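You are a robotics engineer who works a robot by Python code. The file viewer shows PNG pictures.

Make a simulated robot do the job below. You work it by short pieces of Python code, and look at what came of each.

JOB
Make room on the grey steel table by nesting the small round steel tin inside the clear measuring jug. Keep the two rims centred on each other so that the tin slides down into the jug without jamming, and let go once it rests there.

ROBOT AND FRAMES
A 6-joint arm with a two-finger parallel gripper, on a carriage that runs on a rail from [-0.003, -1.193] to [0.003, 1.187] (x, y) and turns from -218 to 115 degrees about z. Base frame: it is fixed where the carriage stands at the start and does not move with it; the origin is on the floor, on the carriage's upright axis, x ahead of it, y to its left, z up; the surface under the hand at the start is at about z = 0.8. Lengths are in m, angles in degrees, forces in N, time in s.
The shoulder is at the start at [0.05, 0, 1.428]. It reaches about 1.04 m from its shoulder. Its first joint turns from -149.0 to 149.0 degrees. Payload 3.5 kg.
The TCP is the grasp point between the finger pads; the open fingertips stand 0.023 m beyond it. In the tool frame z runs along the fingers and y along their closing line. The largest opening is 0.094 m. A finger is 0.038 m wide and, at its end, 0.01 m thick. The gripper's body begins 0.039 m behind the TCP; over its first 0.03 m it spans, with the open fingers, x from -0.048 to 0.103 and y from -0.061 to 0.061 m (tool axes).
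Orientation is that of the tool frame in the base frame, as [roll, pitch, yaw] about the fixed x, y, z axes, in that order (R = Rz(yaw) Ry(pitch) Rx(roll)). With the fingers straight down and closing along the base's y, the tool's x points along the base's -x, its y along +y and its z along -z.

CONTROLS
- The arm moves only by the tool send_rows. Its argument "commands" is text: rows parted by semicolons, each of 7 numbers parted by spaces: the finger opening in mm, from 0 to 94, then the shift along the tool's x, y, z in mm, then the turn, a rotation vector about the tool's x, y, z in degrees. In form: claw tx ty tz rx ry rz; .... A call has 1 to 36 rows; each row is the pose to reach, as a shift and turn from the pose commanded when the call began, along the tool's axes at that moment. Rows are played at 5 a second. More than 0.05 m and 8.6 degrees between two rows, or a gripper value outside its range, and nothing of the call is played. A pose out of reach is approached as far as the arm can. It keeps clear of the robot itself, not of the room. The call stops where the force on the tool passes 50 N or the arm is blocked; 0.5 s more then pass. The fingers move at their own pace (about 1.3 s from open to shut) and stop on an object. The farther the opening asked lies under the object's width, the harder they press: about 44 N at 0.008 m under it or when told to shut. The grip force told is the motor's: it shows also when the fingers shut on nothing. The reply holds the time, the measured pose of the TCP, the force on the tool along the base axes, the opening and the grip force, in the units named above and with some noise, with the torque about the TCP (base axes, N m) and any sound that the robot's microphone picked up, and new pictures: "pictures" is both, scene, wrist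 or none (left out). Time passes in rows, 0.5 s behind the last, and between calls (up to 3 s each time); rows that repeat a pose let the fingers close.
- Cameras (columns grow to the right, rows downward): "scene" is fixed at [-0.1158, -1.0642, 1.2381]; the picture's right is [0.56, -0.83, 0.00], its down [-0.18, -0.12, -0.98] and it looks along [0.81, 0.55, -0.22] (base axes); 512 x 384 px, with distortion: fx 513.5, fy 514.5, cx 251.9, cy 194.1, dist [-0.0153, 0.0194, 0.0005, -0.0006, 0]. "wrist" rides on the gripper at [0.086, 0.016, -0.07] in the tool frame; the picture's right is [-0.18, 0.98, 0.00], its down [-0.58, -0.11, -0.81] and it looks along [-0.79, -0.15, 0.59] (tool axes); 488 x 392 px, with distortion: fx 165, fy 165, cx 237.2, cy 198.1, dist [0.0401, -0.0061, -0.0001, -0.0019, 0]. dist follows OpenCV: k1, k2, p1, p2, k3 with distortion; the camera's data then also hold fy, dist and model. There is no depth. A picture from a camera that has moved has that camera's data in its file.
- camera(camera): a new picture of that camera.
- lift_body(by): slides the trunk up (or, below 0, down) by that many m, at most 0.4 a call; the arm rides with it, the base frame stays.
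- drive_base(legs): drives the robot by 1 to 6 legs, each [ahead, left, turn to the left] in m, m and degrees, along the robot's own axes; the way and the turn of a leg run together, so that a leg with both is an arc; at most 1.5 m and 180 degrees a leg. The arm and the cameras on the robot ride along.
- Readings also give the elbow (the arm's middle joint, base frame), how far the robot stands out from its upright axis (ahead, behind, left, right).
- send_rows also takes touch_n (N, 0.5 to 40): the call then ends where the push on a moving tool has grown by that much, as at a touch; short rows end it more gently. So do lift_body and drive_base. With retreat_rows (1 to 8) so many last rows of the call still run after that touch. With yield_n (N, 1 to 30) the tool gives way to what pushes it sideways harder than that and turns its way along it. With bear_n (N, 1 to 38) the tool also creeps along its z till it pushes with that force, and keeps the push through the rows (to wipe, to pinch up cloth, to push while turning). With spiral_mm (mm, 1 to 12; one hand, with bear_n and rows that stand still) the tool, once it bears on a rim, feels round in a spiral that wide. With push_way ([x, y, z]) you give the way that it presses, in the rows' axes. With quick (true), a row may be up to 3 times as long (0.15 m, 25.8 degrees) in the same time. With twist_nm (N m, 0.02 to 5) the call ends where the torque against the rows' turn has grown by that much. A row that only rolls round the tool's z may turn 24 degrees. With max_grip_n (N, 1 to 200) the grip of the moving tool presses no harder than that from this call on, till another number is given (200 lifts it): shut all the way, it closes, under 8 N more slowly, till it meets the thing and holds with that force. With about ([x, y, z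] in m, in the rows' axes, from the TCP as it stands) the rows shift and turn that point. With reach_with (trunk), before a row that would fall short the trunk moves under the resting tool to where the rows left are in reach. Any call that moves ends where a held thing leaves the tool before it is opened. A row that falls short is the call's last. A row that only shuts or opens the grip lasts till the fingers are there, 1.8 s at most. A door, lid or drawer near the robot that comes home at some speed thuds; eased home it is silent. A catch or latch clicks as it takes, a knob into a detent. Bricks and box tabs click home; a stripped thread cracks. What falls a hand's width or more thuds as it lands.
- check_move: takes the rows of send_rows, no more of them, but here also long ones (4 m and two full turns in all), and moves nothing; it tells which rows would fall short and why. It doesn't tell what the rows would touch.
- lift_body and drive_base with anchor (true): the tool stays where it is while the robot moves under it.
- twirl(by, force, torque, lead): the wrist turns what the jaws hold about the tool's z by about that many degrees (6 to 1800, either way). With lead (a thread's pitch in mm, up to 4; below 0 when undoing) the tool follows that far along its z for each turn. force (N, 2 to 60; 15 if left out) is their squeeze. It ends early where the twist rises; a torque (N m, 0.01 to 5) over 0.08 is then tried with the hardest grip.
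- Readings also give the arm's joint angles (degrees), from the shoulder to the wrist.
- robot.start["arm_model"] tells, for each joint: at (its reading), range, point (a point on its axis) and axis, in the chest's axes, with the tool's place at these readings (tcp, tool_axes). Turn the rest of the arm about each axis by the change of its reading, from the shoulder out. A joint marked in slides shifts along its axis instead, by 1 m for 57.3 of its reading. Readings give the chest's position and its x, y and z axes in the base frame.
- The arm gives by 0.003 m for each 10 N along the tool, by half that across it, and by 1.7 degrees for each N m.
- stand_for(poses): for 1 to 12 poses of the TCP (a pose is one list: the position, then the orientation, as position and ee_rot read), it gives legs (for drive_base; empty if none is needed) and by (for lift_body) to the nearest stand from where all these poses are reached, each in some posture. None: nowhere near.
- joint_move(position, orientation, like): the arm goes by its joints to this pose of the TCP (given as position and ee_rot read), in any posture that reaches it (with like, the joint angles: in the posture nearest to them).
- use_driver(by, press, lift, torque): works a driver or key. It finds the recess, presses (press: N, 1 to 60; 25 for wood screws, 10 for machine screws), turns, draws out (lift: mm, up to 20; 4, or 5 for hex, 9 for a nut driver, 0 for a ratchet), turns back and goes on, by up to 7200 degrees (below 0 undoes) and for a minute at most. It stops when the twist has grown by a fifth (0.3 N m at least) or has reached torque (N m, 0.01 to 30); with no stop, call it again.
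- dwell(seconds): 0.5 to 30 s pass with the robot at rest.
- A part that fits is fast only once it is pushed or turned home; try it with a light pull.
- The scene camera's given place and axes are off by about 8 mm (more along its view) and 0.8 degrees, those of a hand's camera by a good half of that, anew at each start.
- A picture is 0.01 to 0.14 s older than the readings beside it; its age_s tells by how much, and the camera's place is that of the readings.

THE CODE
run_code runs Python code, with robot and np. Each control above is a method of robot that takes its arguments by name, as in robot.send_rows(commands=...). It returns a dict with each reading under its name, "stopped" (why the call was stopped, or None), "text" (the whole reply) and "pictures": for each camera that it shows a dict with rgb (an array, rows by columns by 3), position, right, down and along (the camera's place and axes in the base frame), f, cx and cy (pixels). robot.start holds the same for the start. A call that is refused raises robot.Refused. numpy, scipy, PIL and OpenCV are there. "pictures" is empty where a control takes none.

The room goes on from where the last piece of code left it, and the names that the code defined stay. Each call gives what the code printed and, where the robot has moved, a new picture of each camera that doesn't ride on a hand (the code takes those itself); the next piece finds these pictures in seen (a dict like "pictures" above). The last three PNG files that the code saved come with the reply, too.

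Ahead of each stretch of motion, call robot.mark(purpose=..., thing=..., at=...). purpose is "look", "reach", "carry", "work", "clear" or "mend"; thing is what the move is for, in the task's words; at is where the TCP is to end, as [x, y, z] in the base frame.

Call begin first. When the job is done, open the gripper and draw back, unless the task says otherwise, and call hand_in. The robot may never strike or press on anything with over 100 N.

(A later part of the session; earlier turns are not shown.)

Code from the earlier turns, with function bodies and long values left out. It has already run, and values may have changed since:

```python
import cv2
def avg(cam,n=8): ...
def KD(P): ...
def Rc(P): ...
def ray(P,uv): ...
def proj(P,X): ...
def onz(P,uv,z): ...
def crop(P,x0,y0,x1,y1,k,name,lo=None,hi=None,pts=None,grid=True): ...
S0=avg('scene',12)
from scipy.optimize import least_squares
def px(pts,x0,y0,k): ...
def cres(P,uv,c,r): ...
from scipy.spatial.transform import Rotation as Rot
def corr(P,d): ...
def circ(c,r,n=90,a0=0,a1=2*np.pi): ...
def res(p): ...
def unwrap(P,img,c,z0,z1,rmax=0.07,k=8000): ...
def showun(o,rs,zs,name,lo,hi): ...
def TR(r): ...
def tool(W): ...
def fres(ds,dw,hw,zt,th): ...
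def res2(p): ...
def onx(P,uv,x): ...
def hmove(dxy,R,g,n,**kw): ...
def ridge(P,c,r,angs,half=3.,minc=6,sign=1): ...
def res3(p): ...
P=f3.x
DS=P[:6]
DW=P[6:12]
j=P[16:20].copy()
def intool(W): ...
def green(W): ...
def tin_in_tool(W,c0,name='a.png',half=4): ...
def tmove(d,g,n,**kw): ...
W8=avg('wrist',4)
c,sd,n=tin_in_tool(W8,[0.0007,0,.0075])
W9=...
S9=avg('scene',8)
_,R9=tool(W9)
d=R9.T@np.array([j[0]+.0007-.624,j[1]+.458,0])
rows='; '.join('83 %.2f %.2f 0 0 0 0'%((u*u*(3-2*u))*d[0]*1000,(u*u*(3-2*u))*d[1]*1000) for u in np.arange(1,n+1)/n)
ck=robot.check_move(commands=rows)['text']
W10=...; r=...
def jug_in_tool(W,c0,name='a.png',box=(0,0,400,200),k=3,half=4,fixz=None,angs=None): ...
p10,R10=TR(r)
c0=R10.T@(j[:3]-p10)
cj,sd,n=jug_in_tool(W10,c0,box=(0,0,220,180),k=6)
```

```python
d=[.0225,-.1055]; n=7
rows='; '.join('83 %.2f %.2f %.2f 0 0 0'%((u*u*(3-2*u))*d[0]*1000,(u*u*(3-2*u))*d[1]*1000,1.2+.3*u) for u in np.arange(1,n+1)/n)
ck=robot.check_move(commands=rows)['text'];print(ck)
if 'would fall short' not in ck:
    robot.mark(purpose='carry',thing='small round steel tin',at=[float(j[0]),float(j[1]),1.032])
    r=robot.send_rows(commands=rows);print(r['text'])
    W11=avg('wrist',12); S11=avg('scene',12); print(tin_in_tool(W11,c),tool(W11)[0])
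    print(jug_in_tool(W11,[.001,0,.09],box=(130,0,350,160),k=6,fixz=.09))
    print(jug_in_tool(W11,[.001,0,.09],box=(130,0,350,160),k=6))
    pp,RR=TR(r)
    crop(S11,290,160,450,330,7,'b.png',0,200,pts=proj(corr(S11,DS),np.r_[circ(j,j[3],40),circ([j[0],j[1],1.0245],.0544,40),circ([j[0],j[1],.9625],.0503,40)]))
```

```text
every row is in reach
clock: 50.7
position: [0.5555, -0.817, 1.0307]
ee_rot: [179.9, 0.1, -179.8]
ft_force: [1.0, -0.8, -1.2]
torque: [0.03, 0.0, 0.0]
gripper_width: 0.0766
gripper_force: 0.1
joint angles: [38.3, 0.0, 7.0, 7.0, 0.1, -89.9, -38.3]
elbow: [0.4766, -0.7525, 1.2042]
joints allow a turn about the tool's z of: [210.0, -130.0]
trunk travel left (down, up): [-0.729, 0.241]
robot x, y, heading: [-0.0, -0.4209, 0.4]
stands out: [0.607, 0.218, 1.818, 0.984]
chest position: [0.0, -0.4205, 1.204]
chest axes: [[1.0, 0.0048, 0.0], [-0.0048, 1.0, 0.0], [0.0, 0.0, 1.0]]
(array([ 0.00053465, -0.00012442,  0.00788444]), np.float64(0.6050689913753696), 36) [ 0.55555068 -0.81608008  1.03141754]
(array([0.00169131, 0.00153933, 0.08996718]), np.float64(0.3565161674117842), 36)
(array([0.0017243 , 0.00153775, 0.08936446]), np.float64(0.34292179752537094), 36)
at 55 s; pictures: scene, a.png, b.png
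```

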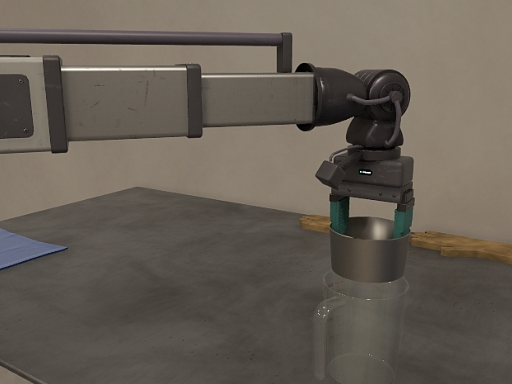

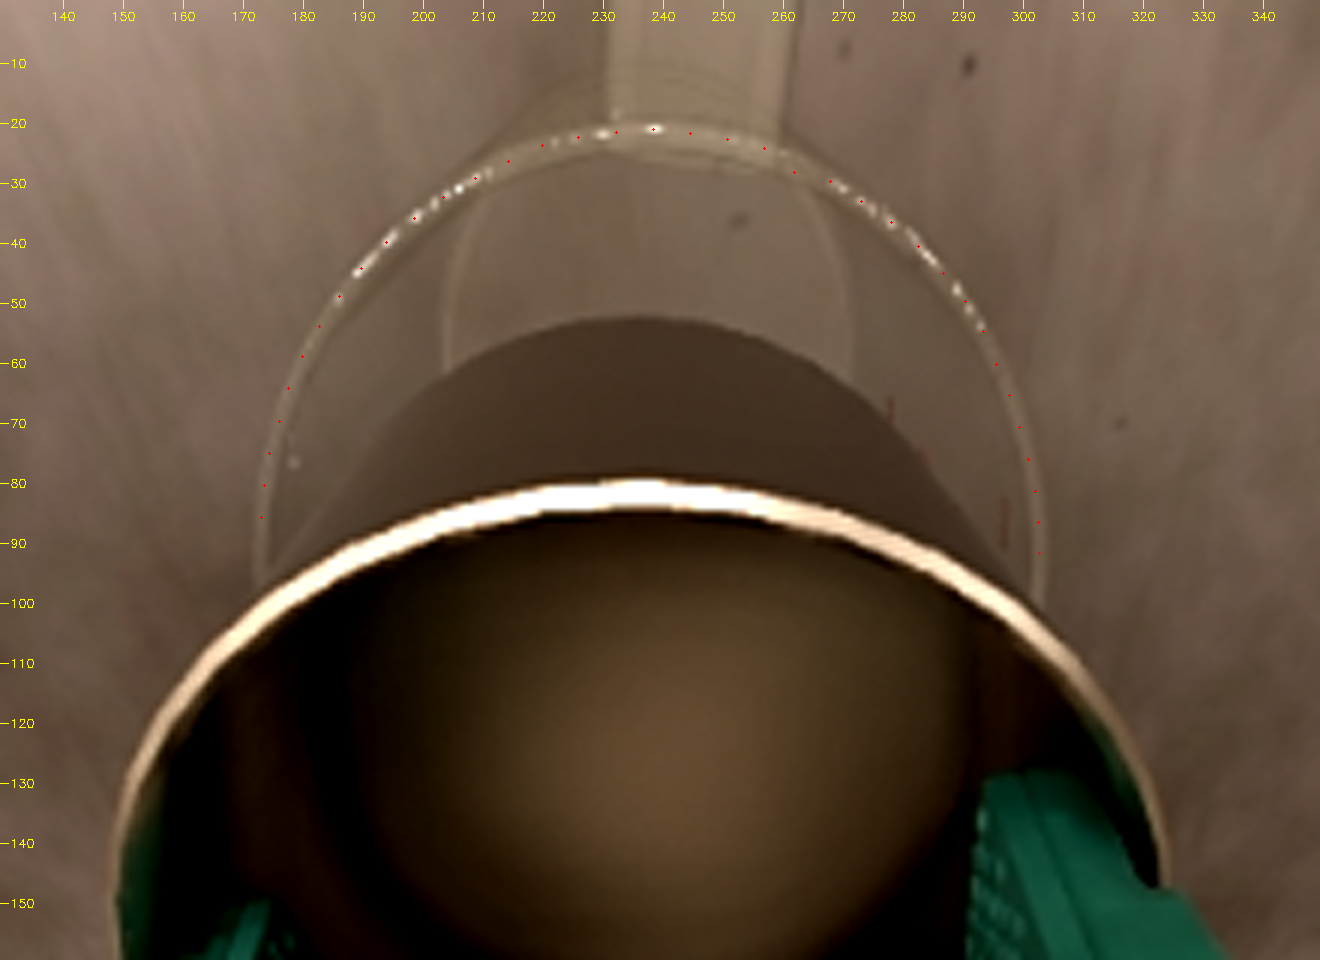

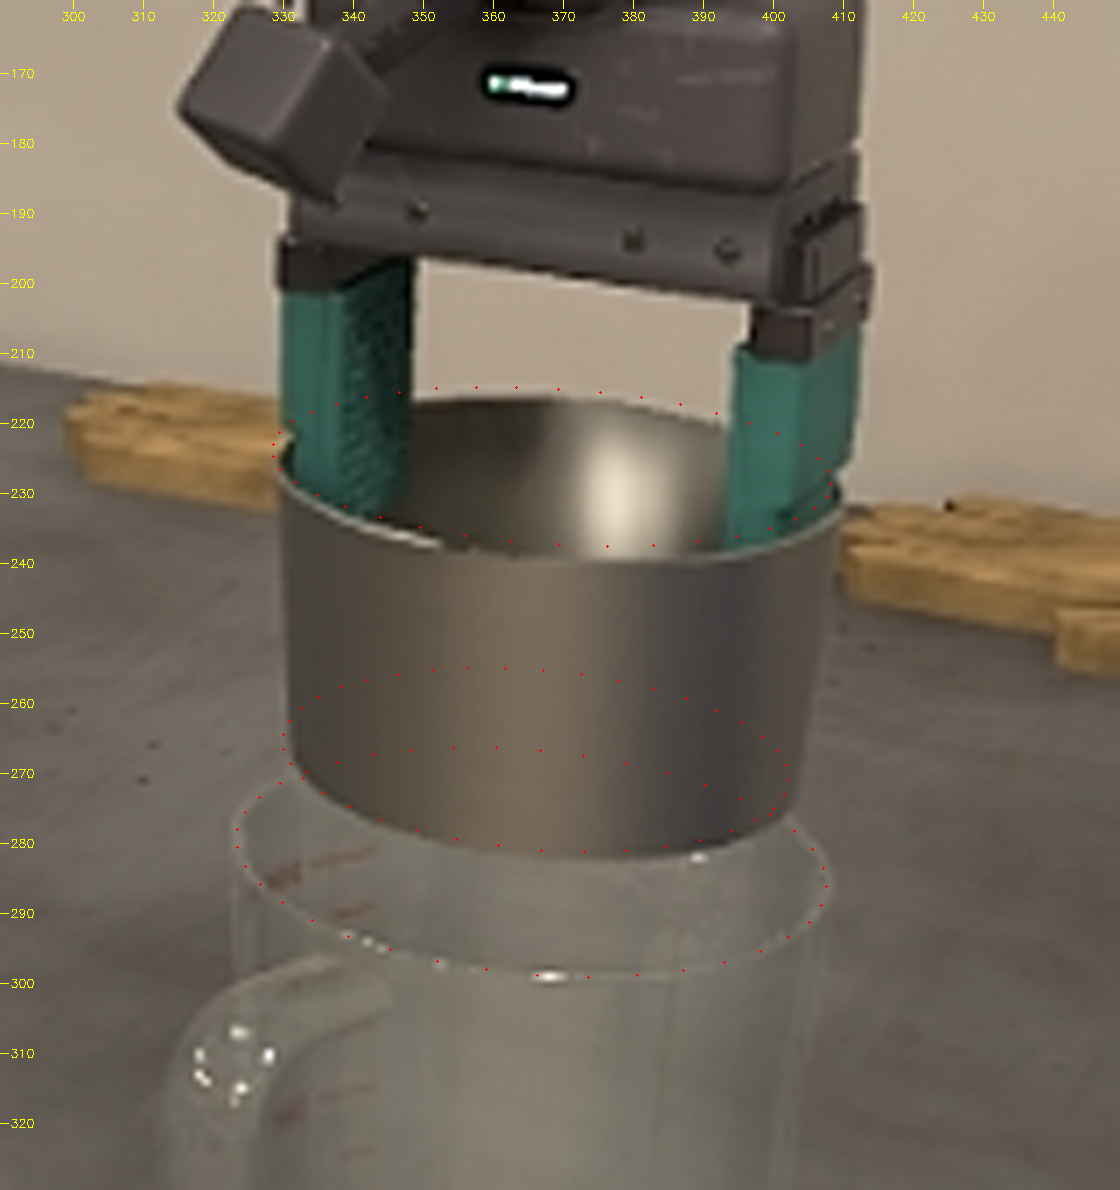

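```python
robot.mark(purpose='carry',thing='small round steel tin',at=[0.5553,-0.8153,0.915])
r=robot.send_rows(commands='83 0.6 1.6 0 0 0 0');print(r['position'],r['stopped'])
W12=avg('wrist',8); cj,sd,n=jug_in_tool(W12,[.001,0,.0895],box=(130,0,350,160),k=6,fixz=.0895);print(cj,sd,n)
if n>25 and np.hypot(cj[0]-.0007,cj[1])<.0015:
    r=robot.lift_body(by=-0.066,touch_n=3);print(r['text'])
    W13=avg('wrist',12); S13=avg('scene',12); print(tin_in_tool(W13,c),tool(W13)[0])
    print(jug_in_tool(W13,[.001,0,.0235],box=(120,30,350,190),k=6,fixz=.0235))
    print(jug_in_tool(W13,[.001,0,.0235],box=(120,30,350,190),k=6))
    crop(S13,290,190,450,360,7,'b.png',0,200)
```

```text
[0.5555, -0.816, 1.0317] None
[0.00204298 0.0001483  0.08950628] 0.33546582642400424 35
clock: 64.0
position: [0.5557, -0.8146, 0.9653]
ee_rot: [179.9, 0.1, -179.8]
ft_force: [1.2, 0.3, -2.2]
torque: [-0.01, 0.01, 0.02]
gripper_width: 0.0766
gripper_force: 0.0
joint angles: [38.2, 0.0, 6.9, 6.9, 0.0, -89.9, -38.1]
elbow: [0.4743, -0.7536, 1.1377]
trunk travel left (down, up): [-0.663, 0.307]
robot x, y, heading: [-0.0, -0.4209, 0.4]
stands out: [0.607, 0.218, 1.818, 0.984]
chest position: [-0.0007, -0.4207, 1.137]
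chest axes: [[1.0, 0.0048, -0.0001], [-0.0048, 1.0, 0.0], [0.0001, 0.0, 1.0]]
(array([ 0.00048772, -0.00013552,  0.00803541]), np.float64(0.6021612316507535), 35) [ 0.55623173 -0.81627336  0.96557712]
(array([ 0.0019601 , -0.00013475,  0.02329628]), np.float64(0.47894815694821535), 25)
(array([ 0.0020392 , -0.00006568,  0.02205401]), np.float64(0.35701632628209856), 26)
at 69 s; pictures: scene, a.png, b.png
```

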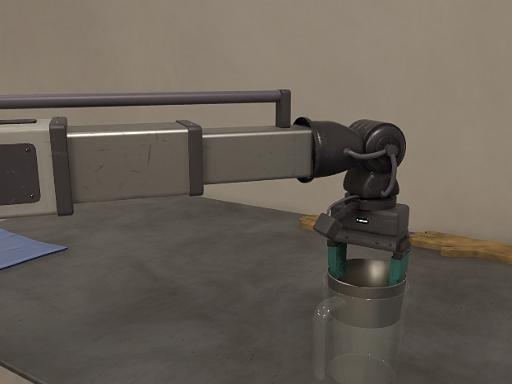

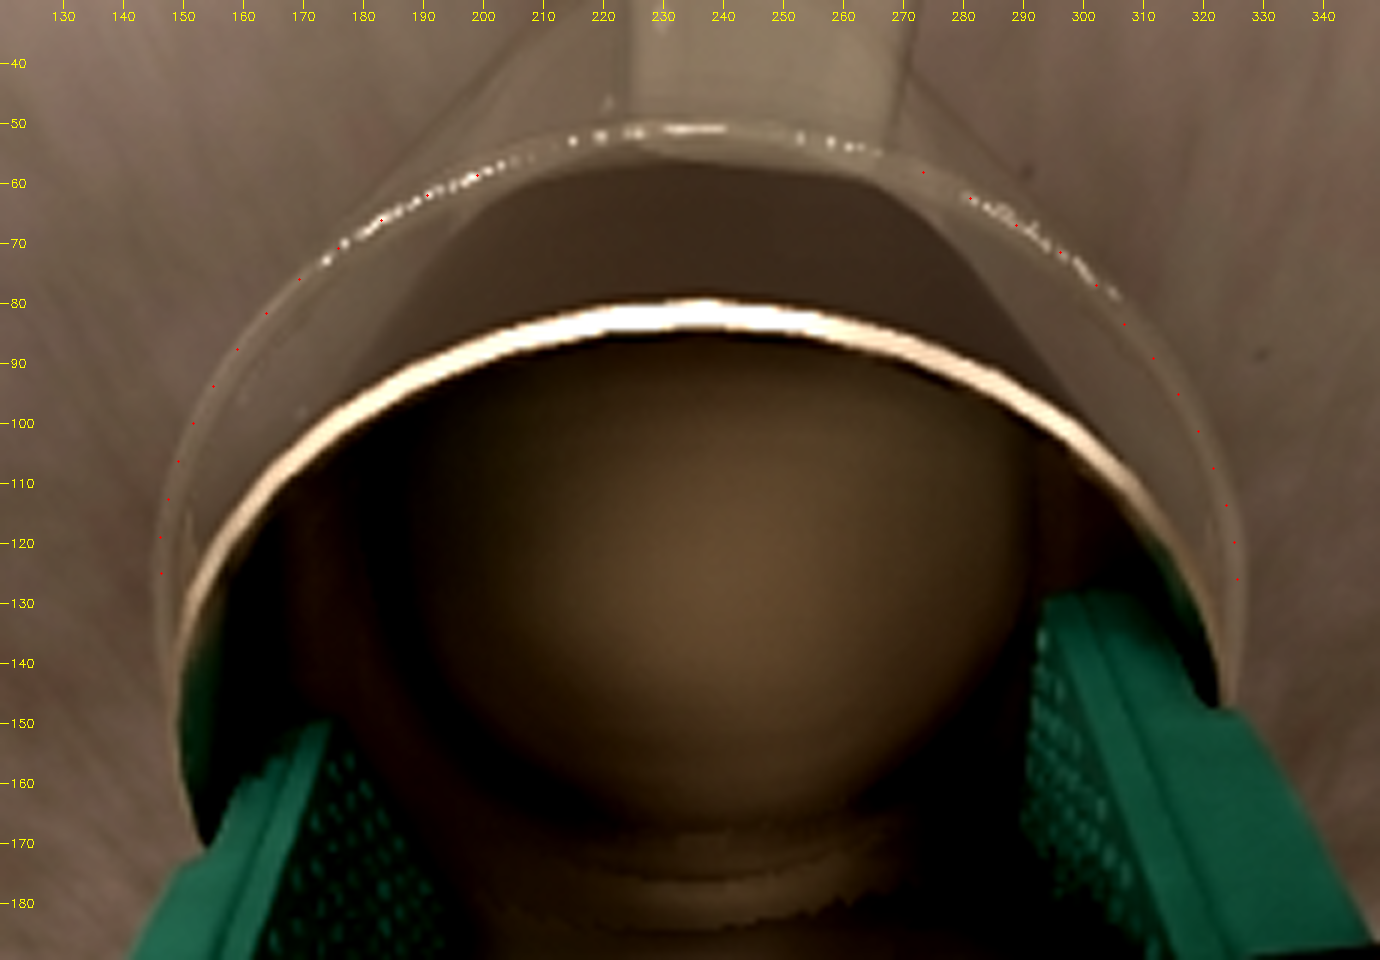

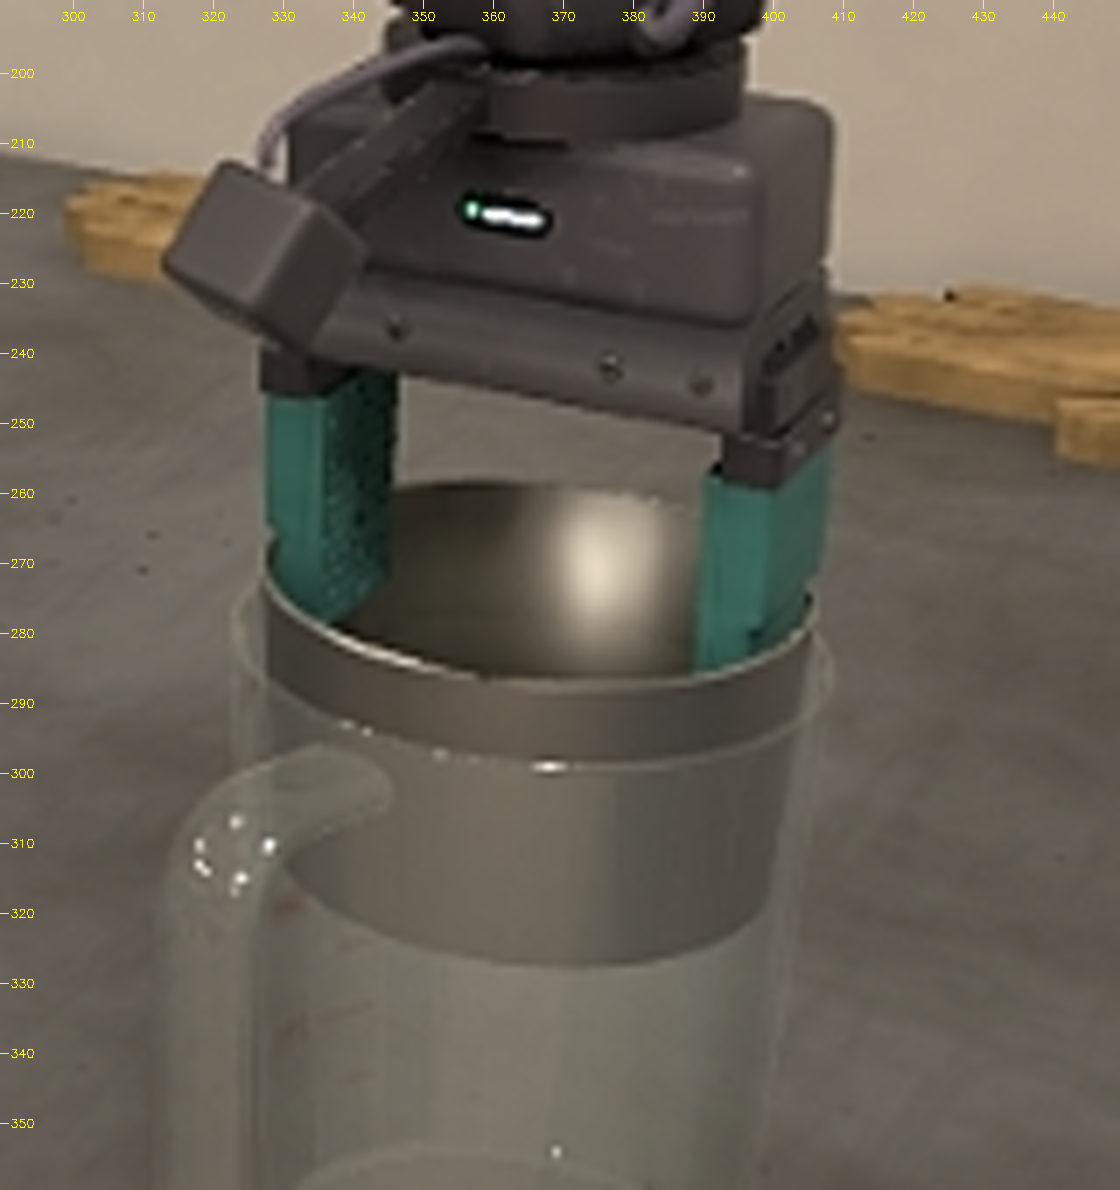

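```python
robot.mark(purpose='carry',thing='small round steel tin',at=[0.5555,-0.8155,0.915])
r=robot.lift_body(by=-0.057,touch_n=3);print(r['text'])
W14=avg('wrist',12); S14=avg('scene',12); print(tin_in_tool(W14,c),tool(W14)[0])
crop(W14,60,20,420,260,4,'a.png',0,200)
crop(S14,290,200,450,384,6,'b.png',0,200,pts=proj(corr(S14,DS),circ(j,j[3],40)))
```

```text
clock: 71.1
position: [0.556, -0.8147, 0.9481]
ee_rot: [-179.7, 0.2, -179.7]
ft_force: [-0.3, 0.1, -2.4]
torque: [0.05, -0.06, 0.02]
gripper_width: 0.0765
gripper_force: 0.1
joint angles: [38.2, 0.0, 6.9, 6.9, 0.0, -89.7, -38.2]
elbow: [0.475, -0.754, 1.1211]
trunk travel left (down, up): [-0.643, 0.327]
robot x, y, heading: [-0.0, -0.4209, 0.4]
stands out: [0.606, 0.219, 1.818, 0.984]
chest position: [-0.0016, -0.4209, 1.1178]
chest axes: [[1.0, 0.0048, 0.0004], [-0.0048, 1.0, -0.0002], [-0.0004, 0.0002, 1.0]]
stopped: the force on the tool changed by as much as was asked; the commanded pose is now the measured one
(array([ 0.00046234, -0.00006494,  0.00780194]), np.float64(0.8075851301610599), 34) [ 0.55596951 -0.81672871  0.94579336]
at 76 s; pictures: scene, a.png, b.png
```

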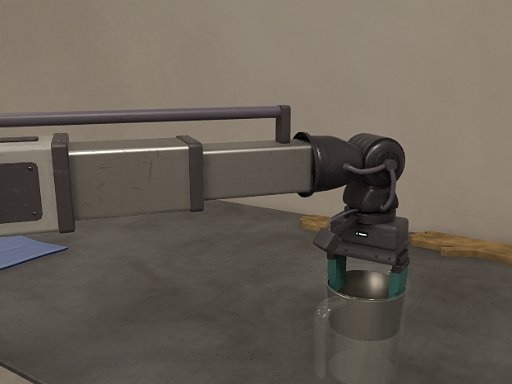

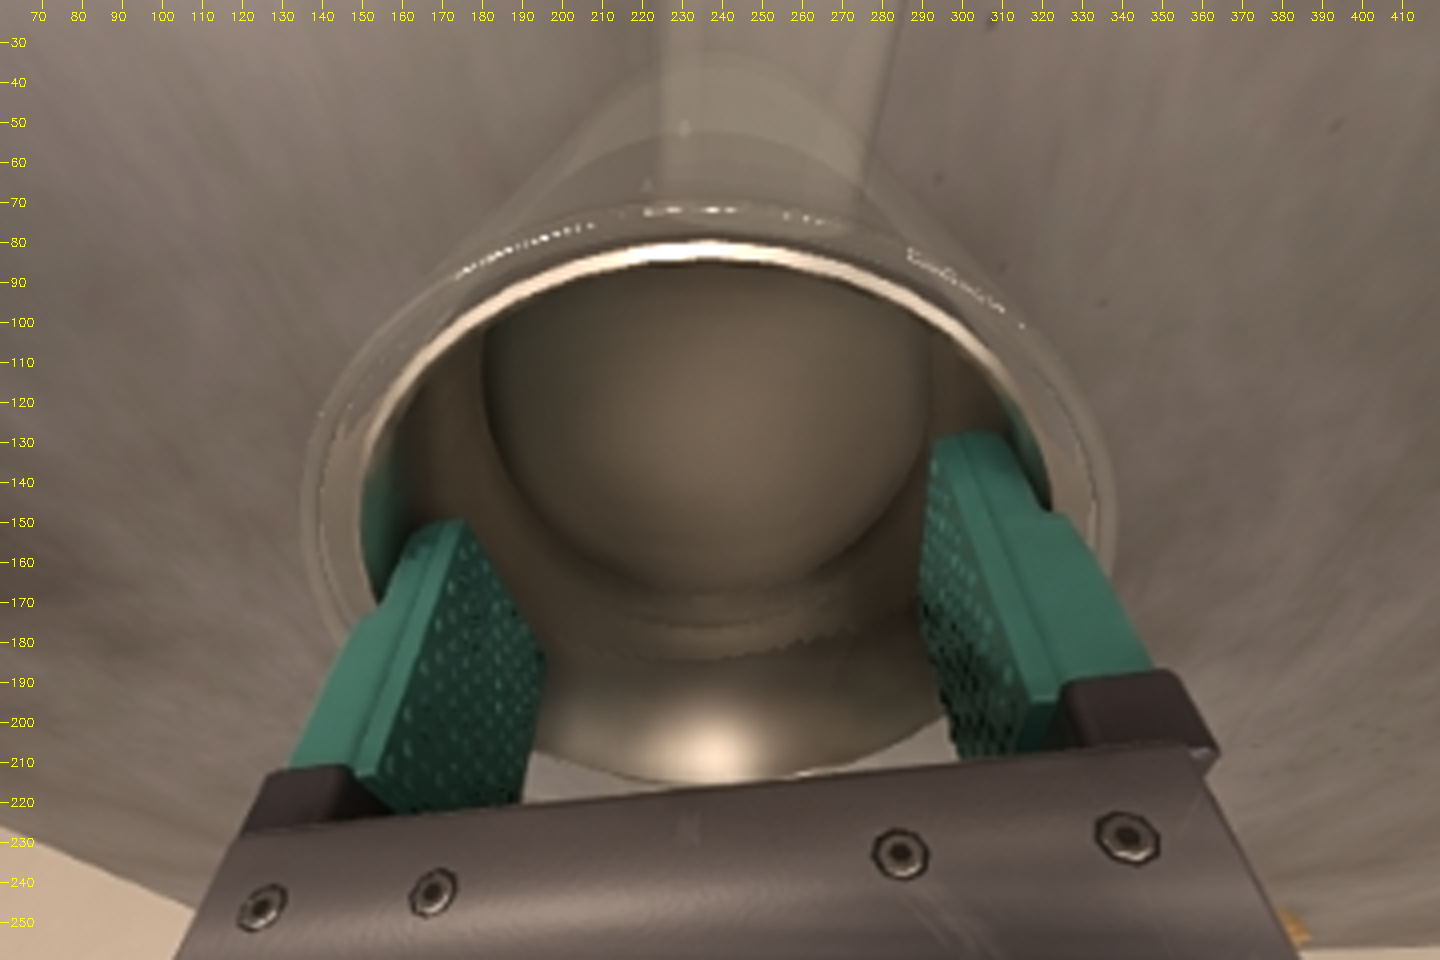

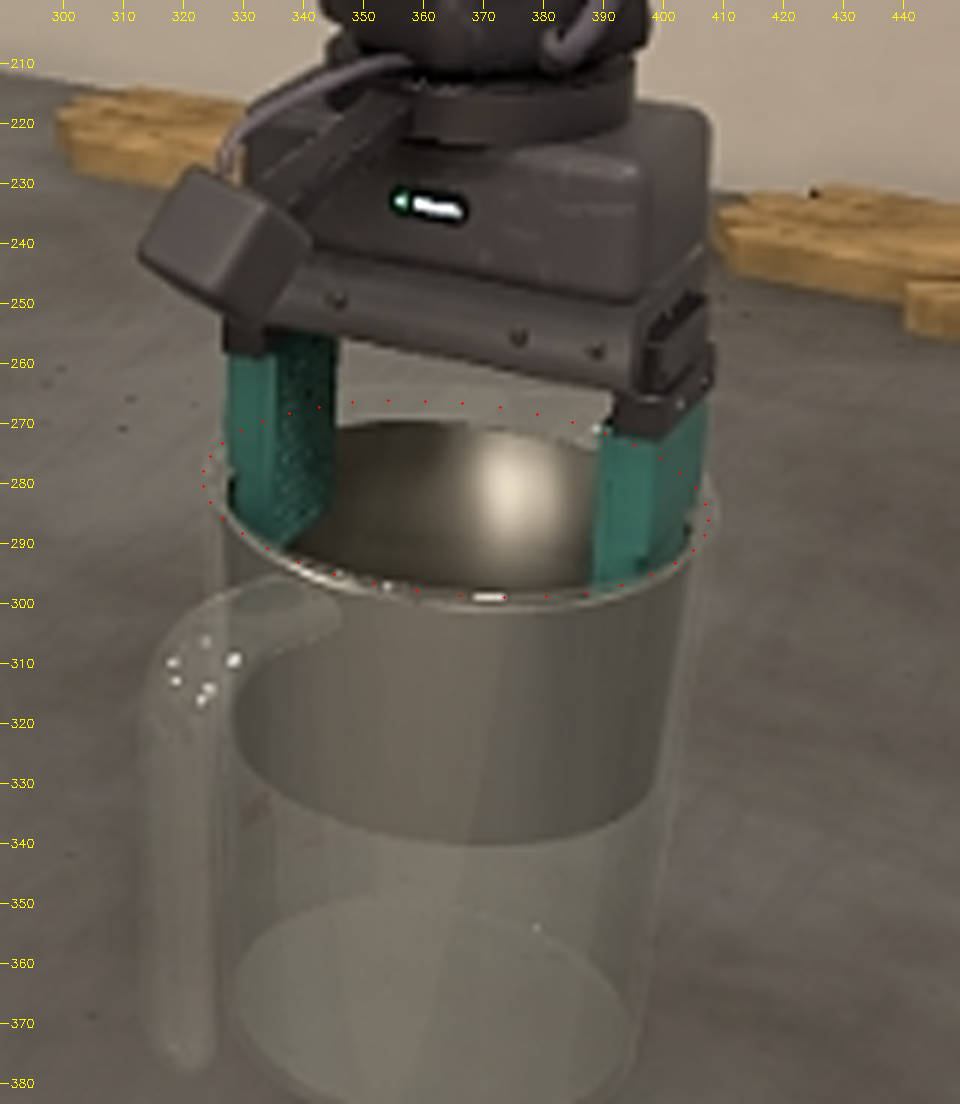

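```python
s=corr(S0,DS); jb=[j[0],j[1],P[20]]
ov=proj(s,np.r_[circ(j,j[3],40),circ(jb,P[21],40)])
crop(S13,305,250,420,384,9,'a.png',55,125,pts=ov)
crop(S14,305,250,420,384,9,'b.png',55,125,pts=ov)
crop(W14,120,0,350,200,6,'c.png',50,160)
```

```text
at 76 s; pictures: a.png, b.png, c.png
```

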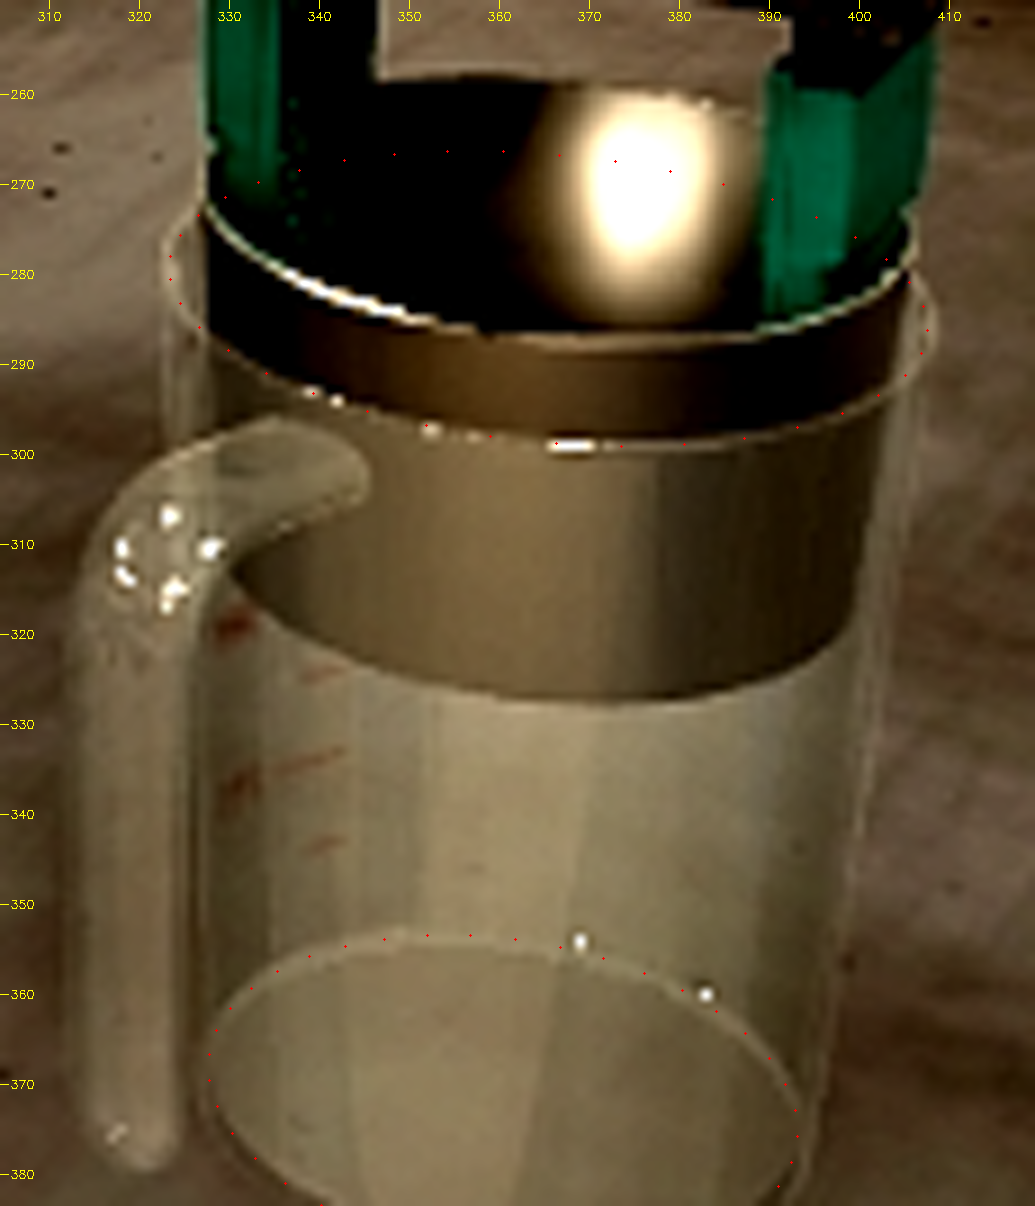

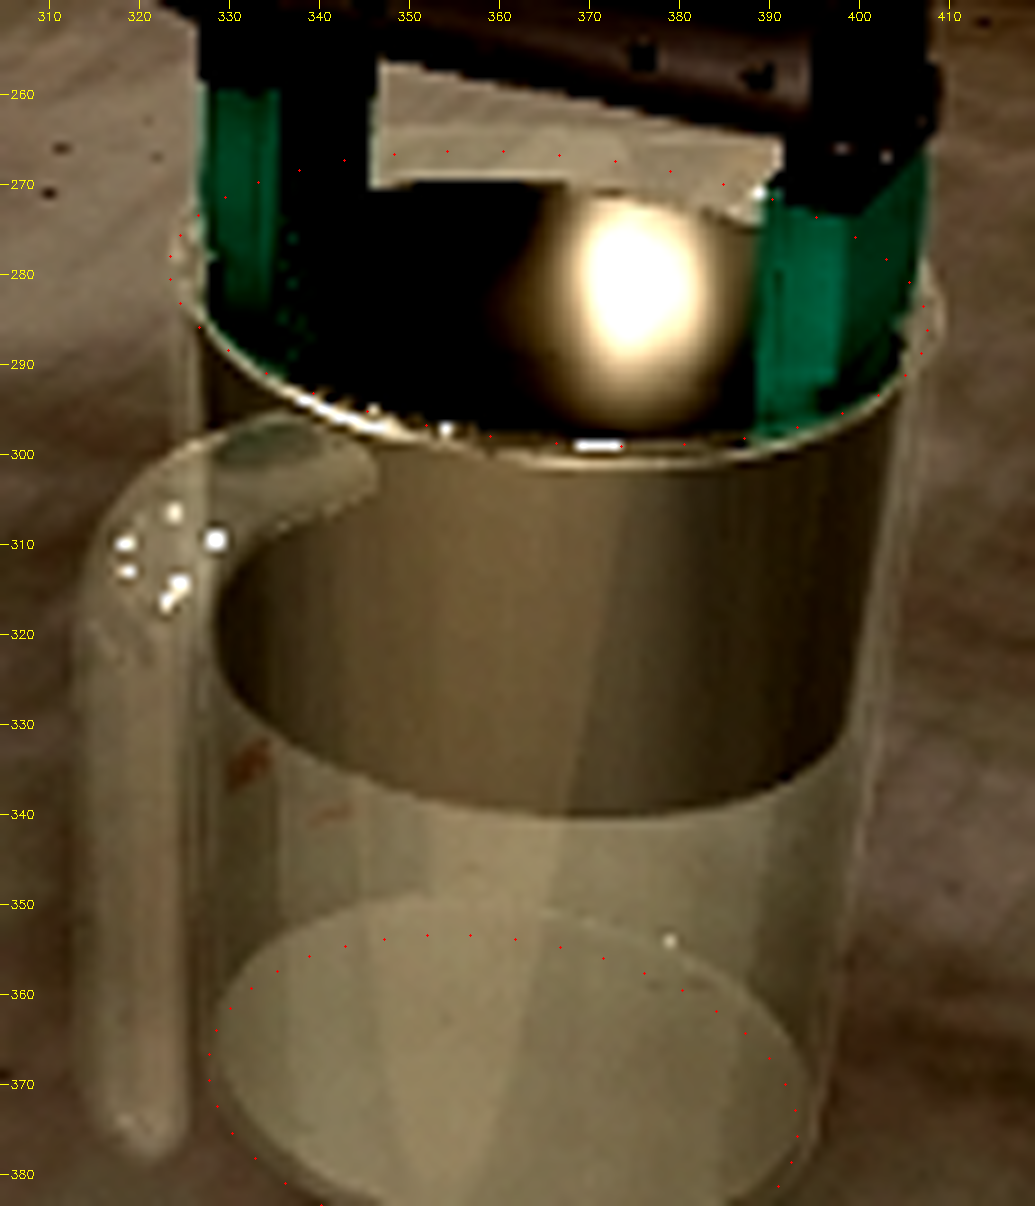

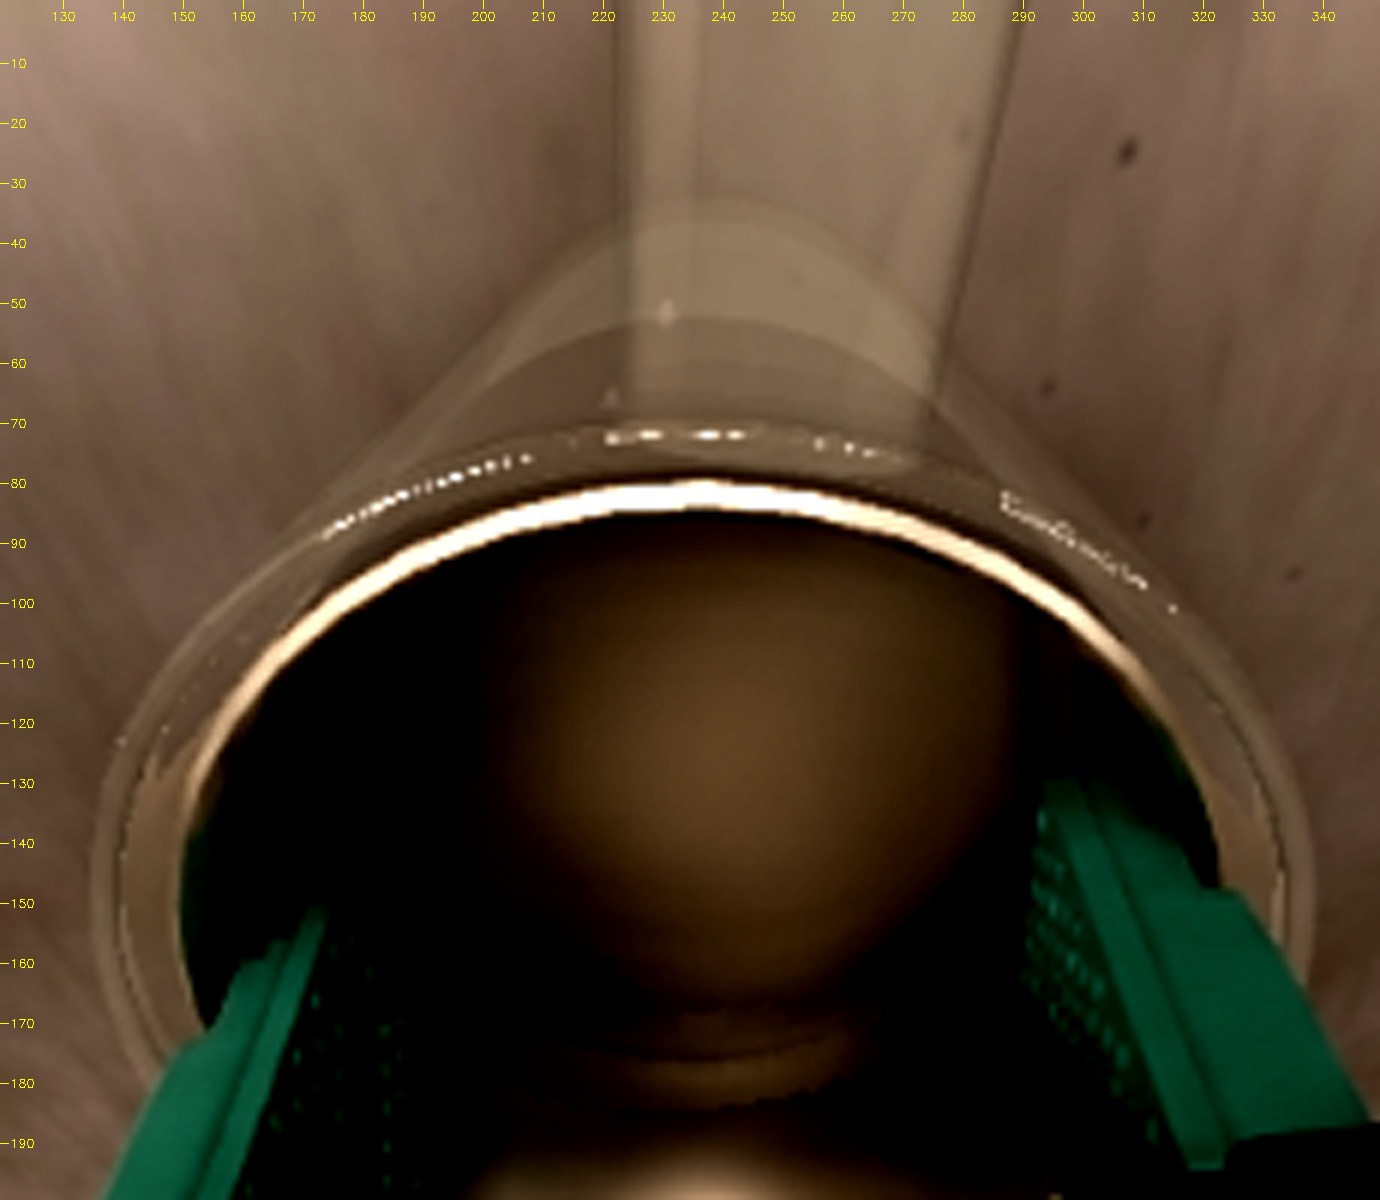

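```python
def cres3(Pc,uv,c,r,R):
    th=np.linspace(0,2*np.pi,1500); q=proj(Pc,c+np.c_[r*np.cos(th),r*np.sin(th),0*th]@R.T)
    d=np.linalg.norm(uv[:,None]-q[None],axis=2); i=np.clip(d.argmin(1),0,len(th)-2)
    t=q[i+1]-q[i]; t/=np.linalg.norm(t,axis=1)[:,None]; e=uv-q[i]
    return t[:,0]*e[:,1]-t[:,1]*e[:,0]
rim14=px([(175,255),(190,295),(373,410),(445,429),(595,445),(938,315),(400,131),(480,124)],305,250,9)
bot14=px([(215,1035),(235,975),(300,922),(400,897),(520,897),(620,918),(720,965),(785,1030),(808,1100),(790,1165),(255,1130),(330,1185)],305,250,9)
rimW14=px([(710,435),(650,435),(525,459),(440,483),(330,533),(220,618),(122,741),(98,870),(115,1000),(870,452),(1010,497),(1140,582),(1255,715),(1308,870),(1305,970)],120,0,6)
H=j[2]-P[20]
w14=corr(W14,DW); w14['position']=w14['position']+np.array([0,.001,.001])
def rj(q):
    R=Rot.from_rotvec([q[3],q[4],0]).as_matrix(); cb=q[:3]-R[:,2]*H
    return np.r_[cres3(s,rim14,q[:3],.059,R)/.4,cres3(s,bot14,cb,P[21],R)/.4,cres3(w14,rimW14,q[:3]+q[5:8],.0594,R)/.7,q[5:8]/.001]
g=least_squares(rj,np.r_[j[:3],.001,.001,0,0,0],x_scale=.001);q=g.x
R=Rot.from_rotvec([q[3],q[4],0]).as_matrix()
print('rim shift mm',(q[:3]-j[:3])*1000,'tilt',np.degrees(q[3:5]),'bottom shift',(q[:3]-R[:,2]*H-jb)*1000,g.fun.std(),q[5:])
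r=robot.dwell(seconds=1.0);print(r['text'])
S15=avg('scene',8);W15=avg('wrist',8);crop(S15,305,250,420,384,9,'b.png',55,125,pts=ov)
```

```text
rim shift mm [-1.07996897 -1.35374999  3.31847772] tilt [ 0.75659944 -2.3450175 ] bottom shift [4.7610483  0.53080329 3.45047236] 0.9186341228303448 [0.00070688 0.00257125 0.00134159]
clock: 78.8
position: [0.5564, -0.8151, 0.9479]
ee_rot: [179.9, 0.2, -179.8]
ft_force: [-0.4, 1.2, -2.7]
mean force: [0.02, 0.18, -2.42]
torque: [0.0, 0.04, 0.0]
gripper_width: 0.0765
gripper_force: 0.1
joint angles: [38.2, 0.0, 6.9, 6.9, 0.1, -89.9, -38.2]
elbow: [0.4745, -0.7547, 1.116]
trunk travel left (down, up): [-0.643, 0.327]
robot x, y, heading: [-0.0, -0.4209, 0.4]
stands out: [0.607, 0.218, 1.818, 0.984]
chest position: [-0.0011, -0.4212, 1.1179]
chest axes: [[1.0, 0.0048, -0.0001], [-0.0048, 1.0, 0.0001], [0.0001, -0.0001, 1.0]]
at 82 s; pictures: scene, b.png
```

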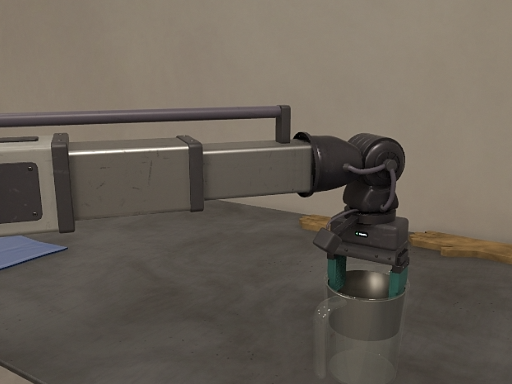

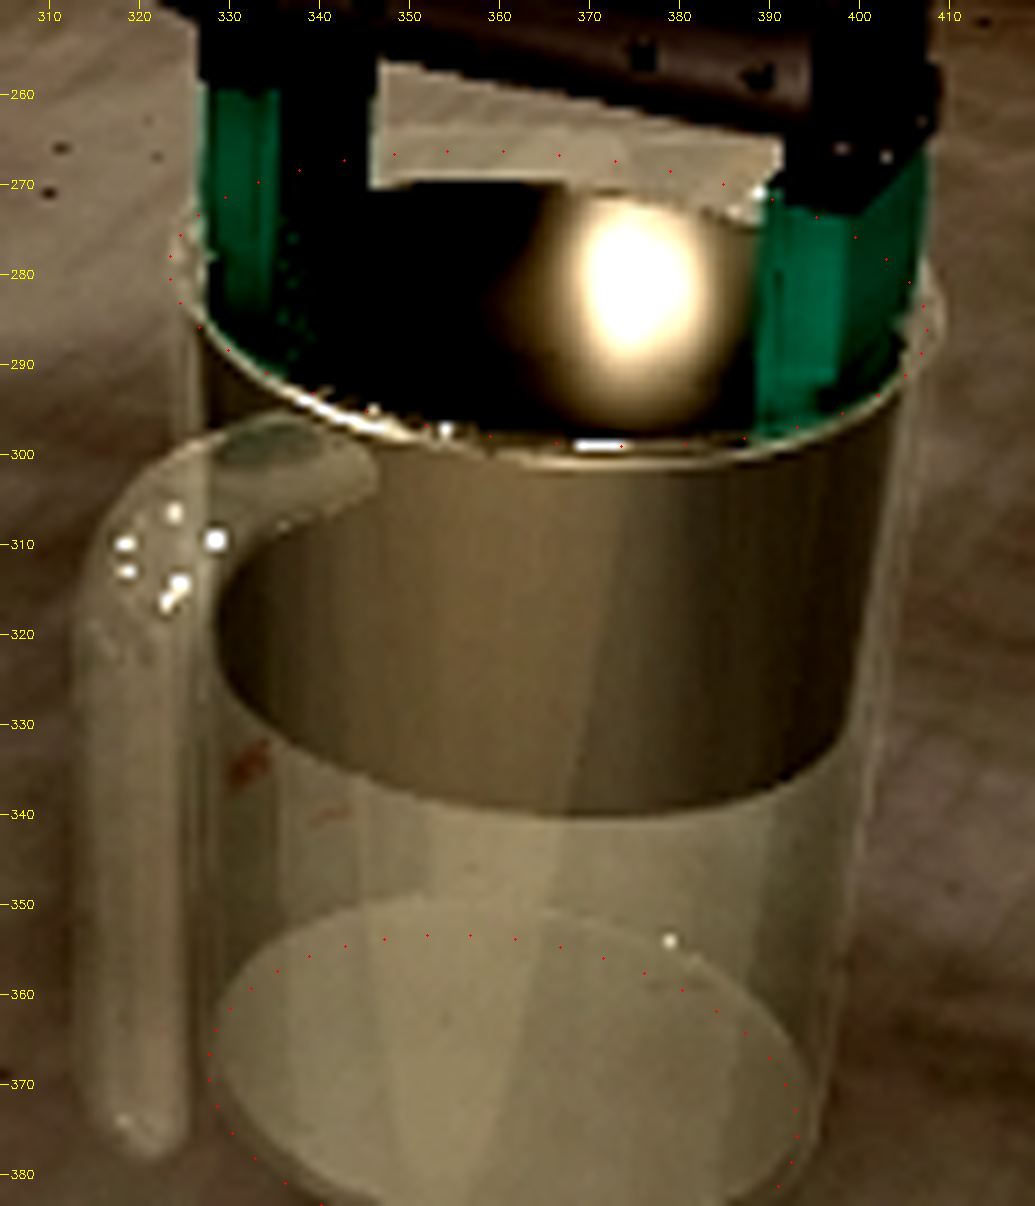

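```python
robot.mark(purpose='mend',thing='clear measuring jug',at=[0.556,-0.815,0.944])
r=robot.lift_body(by=-0.0035);print(r['text'])
S16=avg('scene',12);W16=avg('wrist',12);print(tin_in_tool(W16,c))
crop(S16,305,250,420,384,9,'b.png',55,125,pts=ov)
crop(W16,120,0,350,200,6,'c.png',50,160)
```

```text
clock: 82.7
position: [0.5552, -0.8153, 0.9435]
ee_rot: [-180.0, 0.3, -179.7]
ft_force: [-1.3, 1.7, 2.5]
torque: [0.0, -0.04, 0.02]
gripper_width: 0.0765
gripper_force: 0.0
joint angles: [38.2, 0.0, 6.9, 6.9, 0.1, -89.8, -38.2]
elbow: [0.4747, -0.7512, 1.1159]
trunk travel left (down, up): [-0.64, 0.33]
robot x, y, heading: [-0.0, -0.4209, 0.4]
stands out: [0.606, 0.218, 1.818, 0.984]
chest position: [-0.0017, -0.4207, 1.1151]
chest axes: [[1.0, 0.0048, 0.0002], [-0.0048, 1.0, -0.0002], [-0.0002, 0.0002, 1.0]]
(array([ 0.00036409, -0.00020531,  0.0079938 ]), np.float64(0.8414737660932776), 33)
at 87 s; pictures: scene, a.png, b.png, c.png
```

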